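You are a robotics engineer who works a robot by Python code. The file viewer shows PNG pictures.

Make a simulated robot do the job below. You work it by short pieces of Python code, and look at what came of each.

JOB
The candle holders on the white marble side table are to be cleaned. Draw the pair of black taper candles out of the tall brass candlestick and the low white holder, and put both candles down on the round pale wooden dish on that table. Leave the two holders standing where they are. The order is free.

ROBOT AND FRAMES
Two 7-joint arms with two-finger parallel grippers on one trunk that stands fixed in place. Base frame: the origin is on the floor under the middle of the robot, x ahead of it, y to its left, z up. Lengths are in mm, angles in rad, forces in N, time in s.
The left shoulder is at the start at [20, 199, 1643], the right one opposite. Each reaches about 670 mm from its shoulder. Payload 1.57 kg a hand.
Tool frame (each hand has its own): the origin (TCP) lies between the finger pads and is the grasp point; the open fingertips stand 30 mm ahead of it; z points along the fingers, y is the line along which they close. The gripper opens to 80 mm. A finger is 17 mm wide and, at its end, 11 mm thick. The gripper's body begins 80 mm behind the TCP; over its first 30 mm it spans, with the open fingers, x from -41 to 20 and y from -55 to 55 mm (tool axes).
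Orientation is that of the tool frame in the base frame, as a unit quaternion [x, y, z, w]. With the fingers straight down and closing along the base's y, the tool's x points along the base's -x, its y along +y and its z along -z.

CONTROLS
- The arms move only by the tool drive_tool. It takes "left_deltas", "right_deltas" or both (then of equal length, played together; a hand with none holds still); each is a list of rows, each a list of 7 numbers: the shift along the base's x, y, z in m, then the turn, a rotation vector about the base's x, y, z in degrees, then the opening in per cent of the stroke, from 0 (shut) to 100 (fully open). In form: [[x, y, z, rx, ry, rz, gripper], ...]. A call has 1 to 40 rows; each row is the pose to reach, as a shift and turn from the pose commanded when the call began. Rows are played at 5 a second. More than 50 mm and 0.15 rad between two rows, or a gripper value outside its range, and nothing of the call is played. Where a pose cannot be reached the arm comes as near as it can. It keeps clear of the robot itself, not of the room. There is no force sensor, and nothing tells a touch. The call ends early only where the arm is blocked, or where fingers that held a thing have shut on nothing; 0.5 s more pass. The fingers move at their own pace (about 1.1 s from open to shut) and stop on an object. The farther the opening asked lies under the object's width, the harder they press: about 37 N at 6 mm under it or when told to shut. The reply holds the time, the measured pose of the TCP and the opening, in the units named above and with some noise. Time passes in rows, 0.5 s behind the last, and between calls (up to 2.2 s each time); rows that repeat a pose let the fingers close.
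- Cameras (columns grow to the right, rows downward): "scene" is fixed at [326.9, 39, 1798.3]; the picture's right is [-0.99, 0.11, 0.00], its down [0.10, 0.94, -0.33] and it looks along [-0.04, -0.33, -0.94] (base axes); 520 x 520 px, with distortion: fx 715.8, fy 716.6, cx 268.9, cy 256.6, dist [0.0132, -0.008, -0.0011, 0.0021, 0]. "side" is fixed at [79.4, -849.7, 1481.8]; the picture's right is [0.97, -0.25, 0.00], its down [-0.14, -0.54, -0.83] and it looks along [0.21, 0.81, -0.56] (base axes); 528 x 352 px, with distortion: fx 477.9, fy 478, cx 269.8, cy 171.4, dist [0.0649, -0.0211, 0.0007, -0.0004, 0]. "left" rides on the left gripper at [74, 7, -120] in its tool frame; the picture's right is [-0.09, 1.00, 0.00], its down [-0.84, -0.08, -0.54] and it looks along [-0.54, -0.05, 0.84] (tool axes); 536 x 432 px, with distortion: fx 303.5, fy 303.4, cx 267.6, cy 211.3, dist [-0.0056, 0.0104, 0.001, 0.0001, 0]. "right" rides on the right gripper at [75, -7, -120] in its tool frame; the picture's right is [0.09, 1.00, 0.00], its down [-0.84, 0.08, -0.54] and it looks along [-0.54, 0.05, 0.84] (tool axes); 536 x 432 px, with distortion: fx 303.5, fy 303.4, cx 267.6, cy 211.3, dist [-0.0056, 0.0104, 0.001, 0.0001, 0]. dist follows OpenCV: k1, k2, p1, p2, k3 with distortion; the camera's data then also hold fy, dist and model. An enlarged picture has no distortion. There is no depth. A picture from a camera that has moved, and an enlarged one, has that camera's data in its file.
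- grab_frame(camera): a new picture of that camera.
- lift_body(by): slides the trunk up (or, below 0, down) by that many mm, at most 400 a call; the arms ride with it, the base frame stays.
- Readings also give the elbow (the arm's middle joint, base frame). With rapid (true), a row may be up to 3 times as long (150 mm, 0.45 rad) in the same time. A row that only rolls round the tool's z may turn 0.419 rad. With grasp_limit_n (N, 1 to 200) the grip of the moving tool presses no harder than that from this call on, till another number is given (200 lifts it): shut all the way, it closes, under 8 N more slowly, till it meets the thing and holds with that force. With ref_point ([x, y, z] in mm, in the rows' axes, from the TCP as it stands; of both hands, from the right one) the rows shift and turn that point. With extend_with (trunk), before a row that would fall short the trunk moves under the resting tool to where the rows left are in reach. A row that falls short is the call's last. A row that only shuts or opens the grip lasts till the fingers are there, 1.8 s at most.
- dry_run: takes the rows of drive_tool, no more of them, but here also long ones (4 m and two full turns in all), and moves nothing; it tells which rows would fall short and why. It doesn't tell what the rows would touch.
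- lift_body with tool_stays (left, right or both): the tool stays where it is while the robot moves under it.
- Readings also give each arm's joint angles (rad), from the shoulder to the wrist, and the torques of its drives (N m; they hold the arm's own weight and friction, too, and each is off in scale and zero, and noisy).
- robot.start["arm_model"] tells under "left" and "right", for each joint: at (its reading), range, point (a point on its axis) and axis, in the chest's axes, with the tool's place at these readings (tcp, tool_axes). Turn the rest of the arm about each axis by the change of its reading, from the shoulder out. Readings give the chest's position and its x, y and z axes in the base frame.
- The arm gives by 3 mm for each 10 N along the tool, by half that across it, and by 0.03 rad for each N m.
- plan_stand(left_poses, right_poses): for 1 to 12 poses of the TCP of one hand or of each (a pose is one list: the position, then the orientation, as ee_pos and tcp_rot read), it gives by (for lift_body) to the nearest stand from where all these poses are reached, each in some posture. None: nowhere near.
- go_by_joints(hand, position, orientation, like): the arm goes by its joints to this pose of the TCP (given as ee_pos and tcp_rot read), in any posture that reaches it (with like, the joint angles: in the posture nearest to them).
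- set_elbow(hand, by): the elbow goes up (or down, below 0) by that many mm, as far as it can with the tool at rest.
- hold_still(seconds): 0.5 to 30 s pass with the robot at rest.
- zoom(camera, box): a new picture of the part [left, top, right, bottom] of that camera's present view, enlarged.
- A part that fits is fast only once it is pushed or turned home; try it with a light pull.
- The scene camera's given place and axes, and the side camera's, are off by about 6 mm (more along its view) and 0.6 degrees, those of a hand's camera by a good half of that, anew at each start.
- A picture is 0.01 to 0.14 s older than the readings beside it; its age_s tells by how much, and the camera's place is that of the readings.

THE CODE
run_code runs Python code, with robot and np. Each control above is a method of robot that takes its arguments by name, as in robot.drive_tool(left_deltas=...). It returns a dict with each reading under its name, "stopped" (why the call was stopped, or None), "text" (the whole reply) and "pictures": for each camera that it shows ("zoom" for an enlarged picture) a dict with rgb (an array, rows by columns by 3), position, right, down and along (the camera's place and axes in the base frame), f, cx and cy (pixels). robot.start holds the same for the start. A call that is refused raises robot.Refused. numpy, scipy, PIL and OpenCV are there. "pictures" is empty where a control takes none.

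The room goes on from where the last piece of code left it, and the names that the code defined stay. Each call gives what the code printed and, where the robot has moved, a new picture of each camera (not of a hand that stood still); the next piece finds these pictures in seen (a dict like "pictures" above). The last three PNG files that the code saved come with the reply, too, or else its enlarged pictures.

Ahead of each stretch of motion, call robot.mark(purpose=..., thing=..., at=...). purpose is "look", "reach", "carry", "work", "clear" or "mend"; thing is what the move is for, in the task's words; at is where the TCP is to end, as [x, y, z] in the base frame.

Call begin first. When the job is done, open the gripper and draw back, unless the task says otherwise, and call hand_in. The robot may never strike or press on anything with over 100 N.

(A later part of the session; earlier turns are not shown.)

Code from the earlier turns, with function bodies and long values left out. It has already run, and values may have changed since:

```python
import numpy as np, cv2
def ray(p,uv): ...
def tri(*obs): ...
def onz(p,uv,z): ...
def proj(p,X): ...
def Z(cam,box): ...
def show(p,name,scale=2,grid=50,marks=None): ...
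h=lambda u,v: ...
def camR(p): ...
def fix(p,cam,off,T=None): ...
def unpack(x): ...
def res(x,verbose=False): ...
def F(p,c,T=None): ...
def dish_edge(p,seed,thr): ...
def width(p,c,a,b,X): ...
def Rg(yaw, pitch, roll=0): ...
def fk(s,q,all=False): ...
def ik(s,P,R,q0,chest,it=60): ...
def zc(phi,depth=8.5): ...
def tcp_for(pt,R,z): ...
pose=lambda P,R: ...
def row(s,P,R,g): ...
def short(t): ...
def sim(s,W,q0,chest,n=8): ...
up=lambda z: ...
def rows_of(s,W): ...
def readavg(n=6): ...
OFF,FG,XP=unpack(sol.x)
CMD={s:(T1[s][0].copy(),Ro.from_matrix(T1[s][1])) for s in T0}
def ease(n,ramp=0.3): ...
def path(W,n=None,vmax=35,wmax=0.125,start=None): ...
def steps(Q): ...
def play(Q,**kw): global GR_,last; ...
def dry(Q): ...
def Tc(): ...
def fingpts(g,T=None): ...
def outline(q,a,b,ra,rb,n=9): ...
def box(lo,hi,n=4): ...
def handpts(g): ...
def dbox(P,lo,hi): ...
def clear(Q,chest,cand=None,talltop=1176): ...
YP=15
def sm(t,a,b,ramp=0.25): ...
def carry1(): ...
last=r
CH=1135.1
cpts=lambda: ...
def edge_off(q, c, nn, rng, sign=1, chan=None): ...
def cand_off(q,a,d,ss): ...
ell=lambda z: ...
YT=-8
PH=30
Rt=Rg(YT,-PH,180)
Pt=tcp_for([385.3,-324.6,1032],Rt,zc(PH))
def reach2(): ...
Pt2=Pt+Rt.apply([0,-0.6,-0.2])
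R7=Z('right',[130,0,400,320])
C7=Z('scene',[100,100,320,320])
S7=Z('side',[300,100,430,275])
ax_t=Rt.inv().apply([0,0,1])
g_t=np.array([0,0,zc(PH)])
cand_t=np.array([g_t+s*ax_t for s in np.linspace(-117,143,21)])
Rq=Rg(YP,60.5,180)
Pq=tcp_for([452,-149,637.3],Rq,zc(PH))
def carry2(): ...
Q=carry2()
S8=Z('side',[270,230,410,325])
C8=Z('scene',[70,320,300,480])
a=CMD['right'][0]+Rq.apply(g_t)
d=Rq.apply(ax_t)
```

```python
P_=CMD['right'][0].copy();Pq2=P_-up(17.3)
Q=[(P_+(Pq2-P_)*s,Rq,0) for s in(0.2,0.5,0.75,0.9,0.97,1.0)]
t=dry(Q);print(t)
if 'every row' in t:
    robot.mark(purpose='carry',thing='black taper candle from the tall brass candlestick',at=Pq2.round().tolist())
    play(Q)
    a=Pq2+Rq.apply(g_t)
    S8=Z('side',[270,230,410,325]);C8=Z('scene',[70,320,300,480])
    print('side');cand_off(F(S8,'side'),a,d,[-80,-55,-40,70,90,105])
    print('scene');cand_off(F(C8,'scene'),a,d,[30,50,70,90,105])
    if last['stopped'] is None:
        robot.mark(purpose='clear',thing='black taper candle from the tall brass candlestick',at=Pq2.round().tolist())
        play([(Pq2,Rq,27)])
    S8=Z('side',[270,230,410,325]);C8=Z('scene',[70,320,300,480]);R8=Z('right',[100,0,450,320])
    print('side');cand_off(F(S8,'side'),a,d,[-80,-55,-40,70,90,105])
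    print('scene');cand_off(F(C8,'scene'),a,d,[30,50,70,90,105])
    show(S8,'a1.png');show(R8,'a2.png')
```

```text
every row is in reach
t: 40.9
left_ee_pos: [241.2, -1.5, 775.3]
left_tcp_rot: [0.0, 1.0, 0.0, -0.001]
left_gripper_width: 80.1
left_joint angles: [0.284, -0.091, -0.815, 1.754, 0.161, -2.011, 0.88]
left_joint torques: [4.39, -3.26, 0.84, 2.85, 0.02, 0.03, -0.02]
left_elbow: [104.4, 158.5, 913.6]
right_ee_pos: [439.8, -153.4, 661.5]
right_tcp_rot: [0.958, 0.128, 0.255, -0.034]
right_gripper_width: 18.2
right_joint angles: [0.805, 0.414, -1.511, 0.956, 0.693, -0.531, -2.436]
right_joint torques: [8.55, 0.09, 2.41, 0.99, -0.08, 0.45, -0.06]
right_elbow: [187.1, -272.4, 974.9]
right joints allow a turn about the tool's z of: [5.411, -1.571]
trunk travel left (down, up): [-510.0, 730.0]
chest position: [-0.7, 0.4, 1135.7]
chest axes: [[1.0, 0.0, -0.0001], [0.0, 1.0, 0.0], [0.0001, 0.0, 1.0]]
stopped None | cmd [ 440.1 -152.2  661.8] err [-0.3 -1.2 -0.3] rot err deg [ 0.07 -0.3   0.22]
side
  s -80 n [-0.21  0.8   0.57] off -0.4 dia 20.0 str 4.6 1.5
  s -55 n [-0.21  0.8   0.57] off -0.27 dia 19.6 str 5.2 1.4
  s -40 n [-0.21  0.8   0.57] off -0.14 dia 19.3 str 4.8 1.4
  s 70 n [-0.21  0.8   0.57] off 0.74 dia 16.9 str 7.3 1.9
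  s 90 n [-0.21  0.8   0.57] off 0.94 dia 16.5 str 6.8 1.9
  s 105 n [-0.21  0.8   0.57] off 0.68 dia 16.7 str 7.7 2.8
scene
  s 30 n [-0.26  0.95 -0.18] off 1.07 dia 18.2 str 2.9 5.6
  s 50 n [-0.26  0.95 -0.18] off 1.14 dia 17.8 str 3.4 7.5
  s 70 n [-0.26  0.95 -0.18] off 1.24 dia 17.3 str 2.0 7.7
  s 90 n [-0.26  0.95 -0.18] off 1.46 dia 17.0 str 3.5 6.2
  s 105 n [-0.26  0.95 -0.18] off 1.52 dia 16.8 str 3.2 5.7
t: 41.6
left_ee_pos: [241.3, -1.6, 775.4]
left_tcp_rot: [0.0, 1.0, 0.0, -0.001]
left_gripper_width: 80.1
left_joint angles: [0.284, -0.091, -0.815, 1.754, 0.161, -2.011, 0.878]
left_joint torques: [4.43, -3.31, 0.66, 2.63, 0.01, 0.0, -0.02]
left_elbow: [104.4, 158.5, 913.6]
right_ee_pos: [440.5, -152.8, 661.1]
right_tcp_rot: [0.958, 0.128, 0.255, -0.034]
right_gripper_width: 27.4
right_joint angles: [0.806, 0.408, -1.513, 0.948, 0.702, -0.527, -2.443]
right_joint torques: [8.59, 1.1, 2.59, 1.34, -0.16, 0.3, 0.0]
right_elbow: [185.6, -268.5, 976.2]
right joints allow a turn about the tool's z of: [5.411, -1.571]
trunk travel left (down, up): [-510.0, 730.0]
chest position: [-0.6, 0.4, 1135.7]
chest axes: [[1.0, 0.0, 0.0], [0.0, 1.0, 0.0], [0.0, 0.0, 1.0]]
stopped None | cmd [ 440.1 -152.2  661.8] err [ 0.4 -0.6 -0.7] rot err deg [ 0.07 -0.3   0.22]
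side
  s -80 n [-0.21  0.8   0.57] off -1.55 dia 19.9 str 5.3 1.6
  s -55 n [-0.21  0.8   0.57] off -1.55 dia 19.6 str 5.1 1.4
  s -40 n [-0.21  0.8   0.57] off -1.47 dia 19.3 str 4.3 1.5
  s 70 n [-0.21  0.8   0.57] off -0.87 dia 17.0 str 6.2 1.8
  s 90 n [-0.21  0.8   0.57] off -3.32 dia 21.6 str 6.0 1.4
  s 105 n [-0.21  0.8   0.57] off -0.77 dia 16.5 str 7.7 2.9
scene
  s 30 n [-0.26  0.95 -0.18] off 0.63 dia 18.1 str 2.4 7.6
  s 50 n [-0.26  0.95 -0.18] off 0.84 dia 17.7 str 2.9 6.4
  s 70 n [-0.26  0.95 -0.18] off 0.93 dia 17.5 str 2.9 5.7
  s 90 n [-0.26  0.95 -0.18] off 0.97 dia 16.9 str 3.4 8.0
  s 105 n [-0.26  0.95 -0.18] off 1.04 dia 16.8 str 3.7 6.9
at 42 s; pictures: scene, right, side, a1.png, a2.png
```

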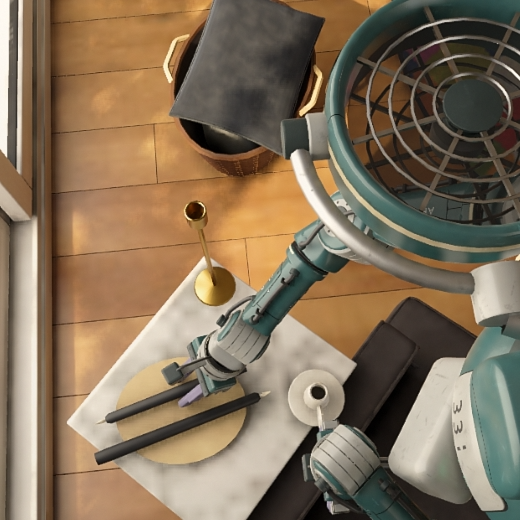

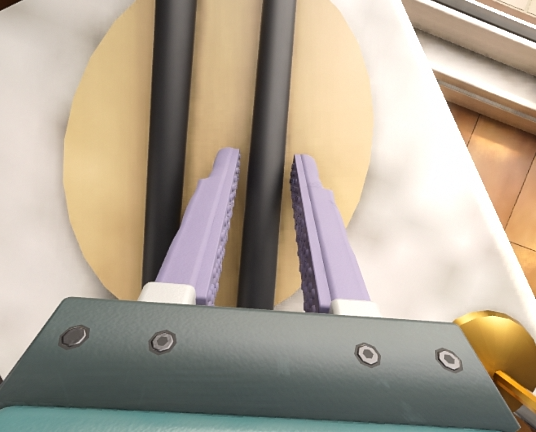

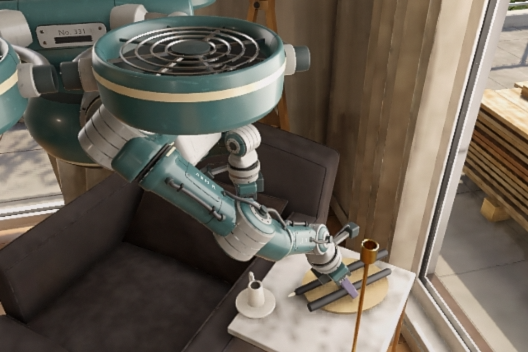

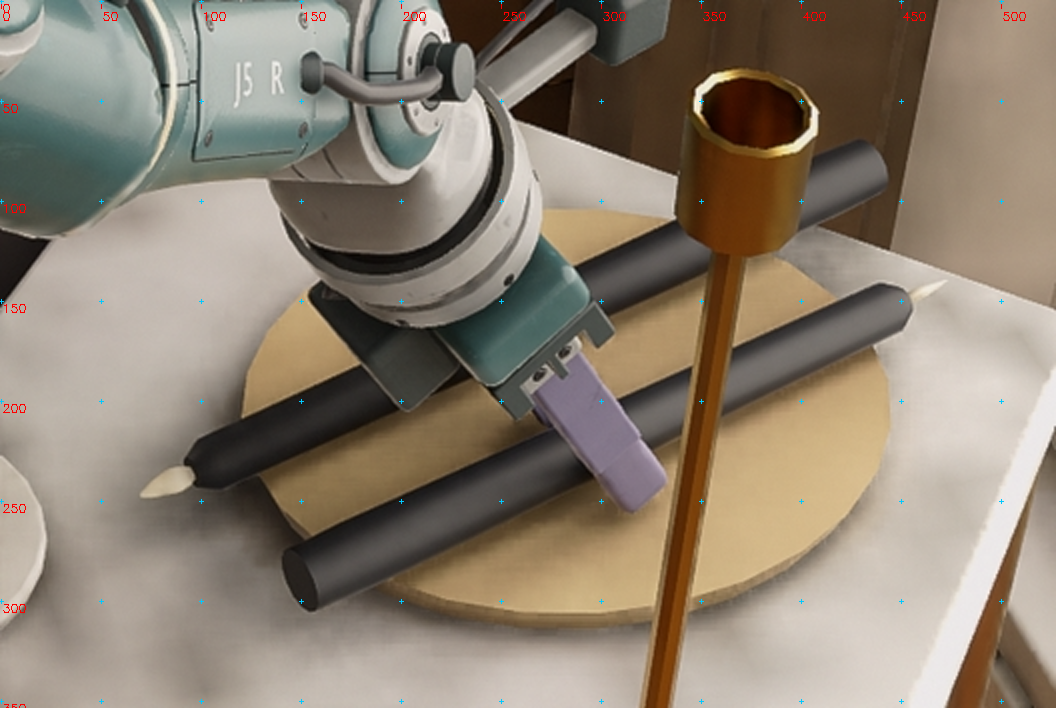

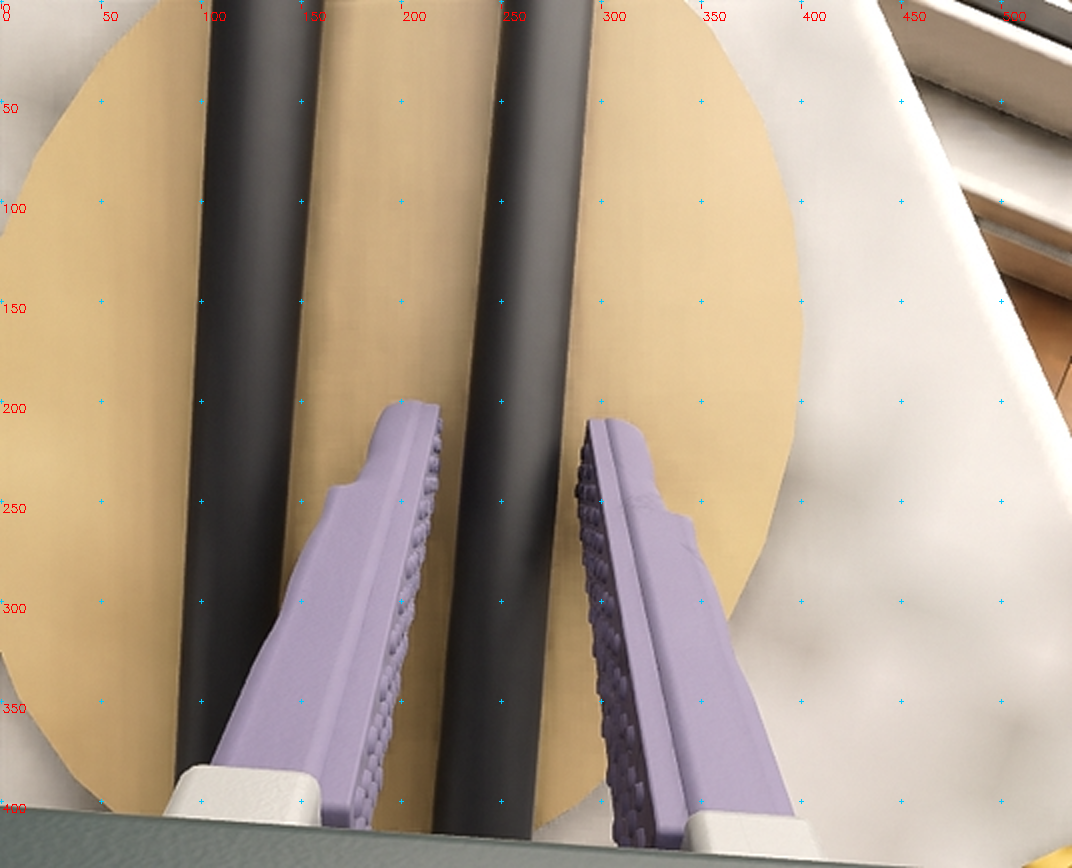

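```python
C9=Z('scene',[70,320,300,480]);q9=F(C9,'scene');q8=F(C8,'scene')
def off1(q,s):
    c=a+d*s;nn=np.cross(d,c-q['position']);nn/=np.linalg.norm(nn);return (edge_off(q,c,nn,(5,15))[0]-edge_off(q,c,-nn,(5,15))[0])/2
drift=np.mean([off1(q9,s)-off1(q8,s) for s in(50,70,90,105)]);print('drift',drift)
if abs(drift)<0.4:
    Q=[(Pq2+up(z),Rq,g) for z,g in((4,31),(16,34),(34,40),(54,55),(70,70),(78,80))]
    robot.mark(purpose='clear',thing='black taper candles on the round pale wooden dish',at=(Pq2+up(178)).round().tolist())
    play(Q)
    r=robot.lift_body(by=100);print(r['text'])
    Cf=Z('scene',[50,190,370,510]);Sf=Z('side',[220,225,425,350])
    show(Cf,'a1.png',marks=proj(F(Cf,'scene'),ell(627.5)+[XP['tsock'],XP['lsock'],XP['tbase']]));show(Sf,'a2.png',marks=proj(F(Sf,'side'),ell(627.5)+[XP['tsock'],XP['lsock']]))
```

```text
drift -0.00026300659747247046
t: 43.2
left_ee_pos: [241.3, -1.6, 775.3]
left_tcp_rot: [0.0, 1.0, 0.0, -0.001]
left_gripper_width: 80.1
left_joint angles: [0.284, -0.091, -0.815, 1.754, 0.161, -2.011, 0.878]
left_joint torques: [4.53, -3.42, 0.77, 2.73, 0.02, -0.01, 0.0]
left_elbow: [104.4, 158.5, 913.6]
right_ee_pos: [440.0, -152.5, 741.0]
right_tcp_rot: [0.958, 0.128, 0.254, -0.033]
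right_gripper_width: 80.1
right_joint angles: [0.923, 0.62, -1.473, 1.41, 0.695, -0.815, -2.342]
right_joint torques: [9.02, 0.3, 3.61, 1.26, -0.15, 0.27, -0.06]
right_elbow: [190.7, -316.8, 1012.7]
right joints allow a turn about the tool's z of: [5.411, -1.571]
trunk travel left (down, up): [-510.0, 730.0]
chest position: [-0.6, 0.4, 1135.7]
chest axes: [[1.0, 0.0, 0.0], [0.0, 1.0, 0.0], [0.0, 0.0, 1.0]]
stopped None | cmd [ 440.1 -152.2  739.8] err [-0.1 -0.3  1.2] rot err deg [-0.05 -0.21  0.19]
t: 45.0
left_ee_pos: [240.3, -2.6, 873.0]
left_tcp_rot: [0.0, 1.0, 0.0, -0.001]
left_gripper_width: 80.1
left_joint angles: [0.284, -0.091, -0.817, 1.749, 0.161, -2.007, 0.878]
left_joint torques: [4.86, -3.46, 0.82, 2.94, 0.06, -0.08, 0.03]
left_elbow: [104.4, 157.7, 1014.0]
right_ee_pos: [439.7, -151.5, 839.5]
right_tcp_rot: [0.958, 0.128, 0.254, -0.034]
right_gripper_width: 80.1
right_joint angles: [0.923, 0.616, -1.477, 1.405, 0.695, -0.812, -2.342]
right_joint torques: [9.11, 1.43, 3.66, 1.74, -0.28, 0.18, 0.04]
right_elbow: [187.3, -314.4, 1108.9]
trunk travel left (down, up): [-610.0, 630.0]
chest position: [0.5, 0.2, 1234.8]
chest axes: [[1.0, 0.0, 0.0], [0.0, 1.0, 0.0], [0.0, 0.0, 1.0]]
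at 45 s; pictures: scene, right, left, side, a1.png, a2.png
```

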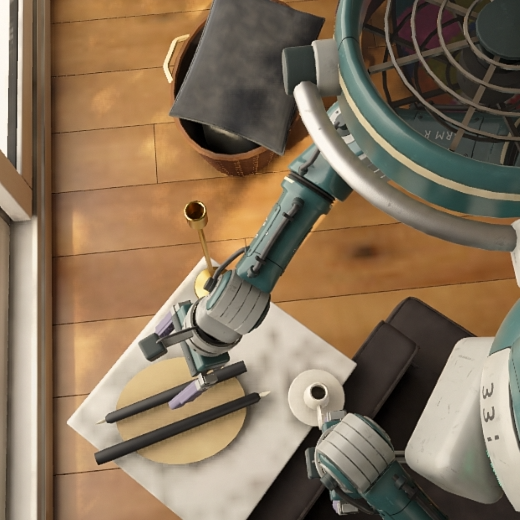

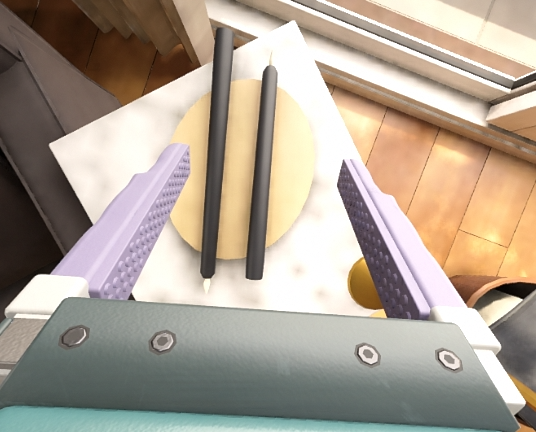

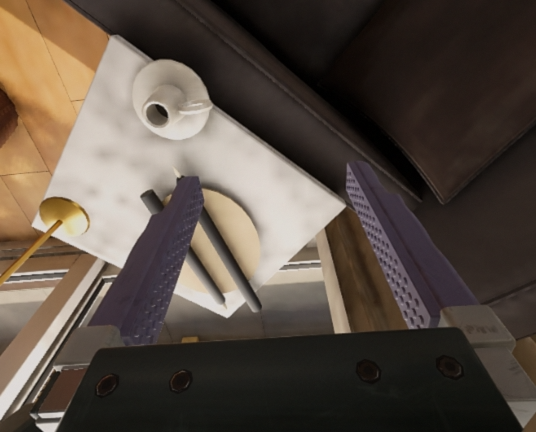

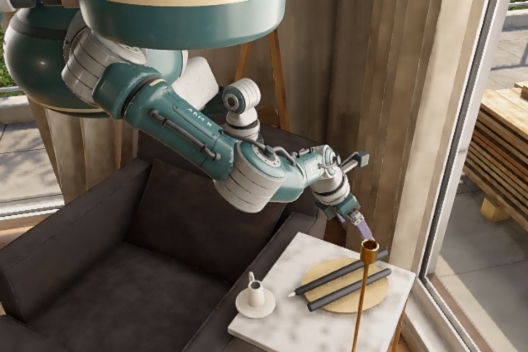

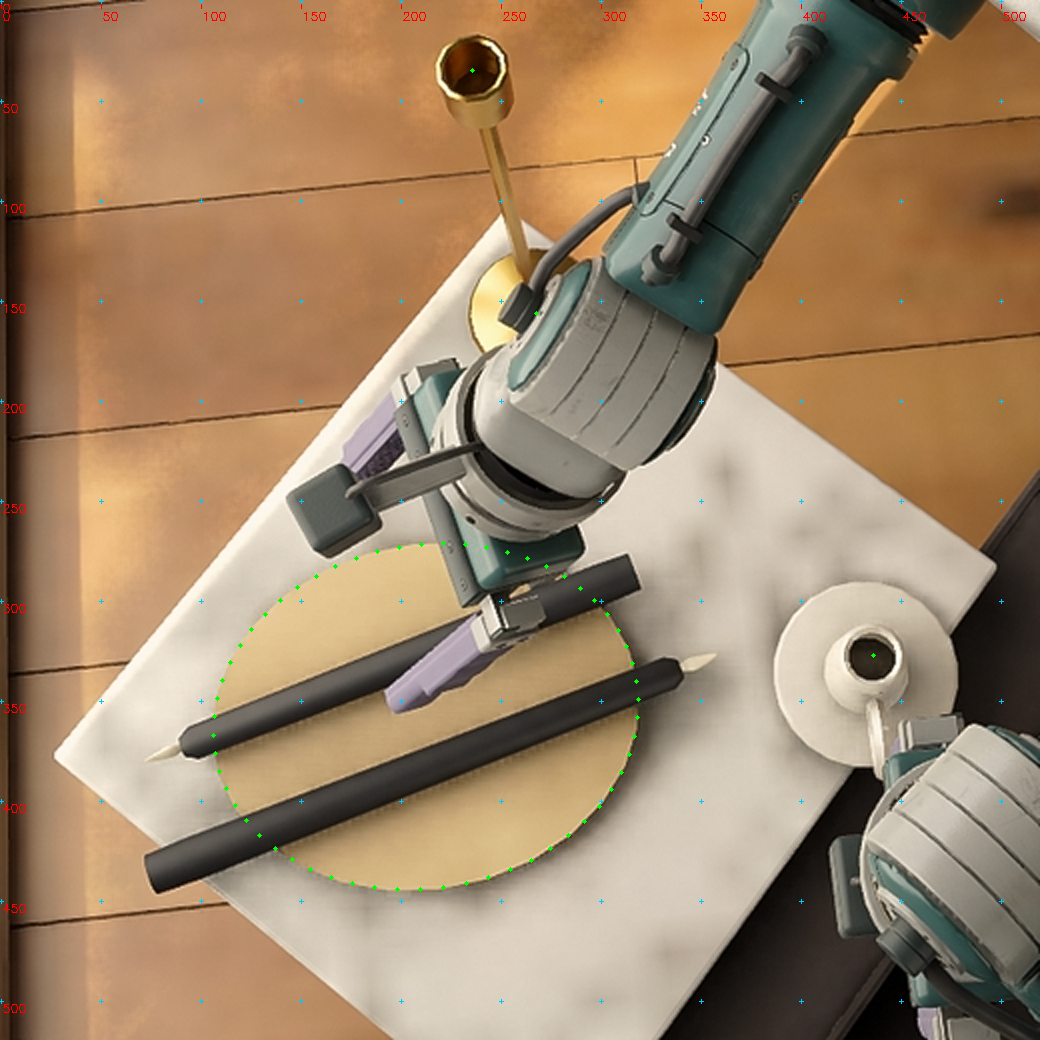

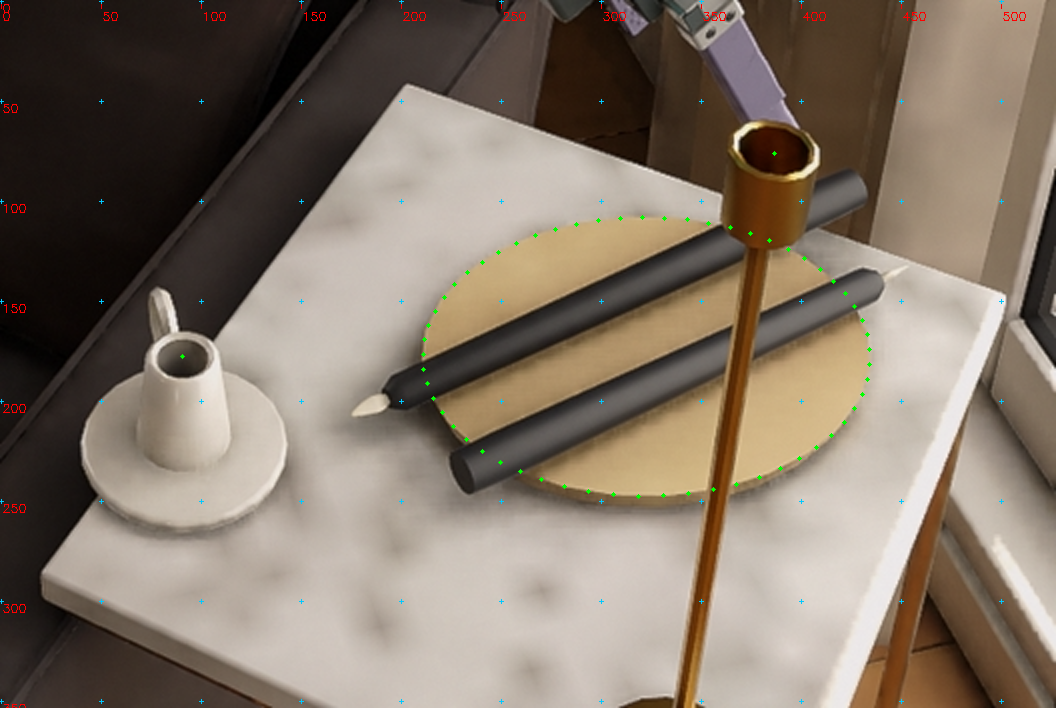

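Request:
hand_in()

```text
Handed in.
```

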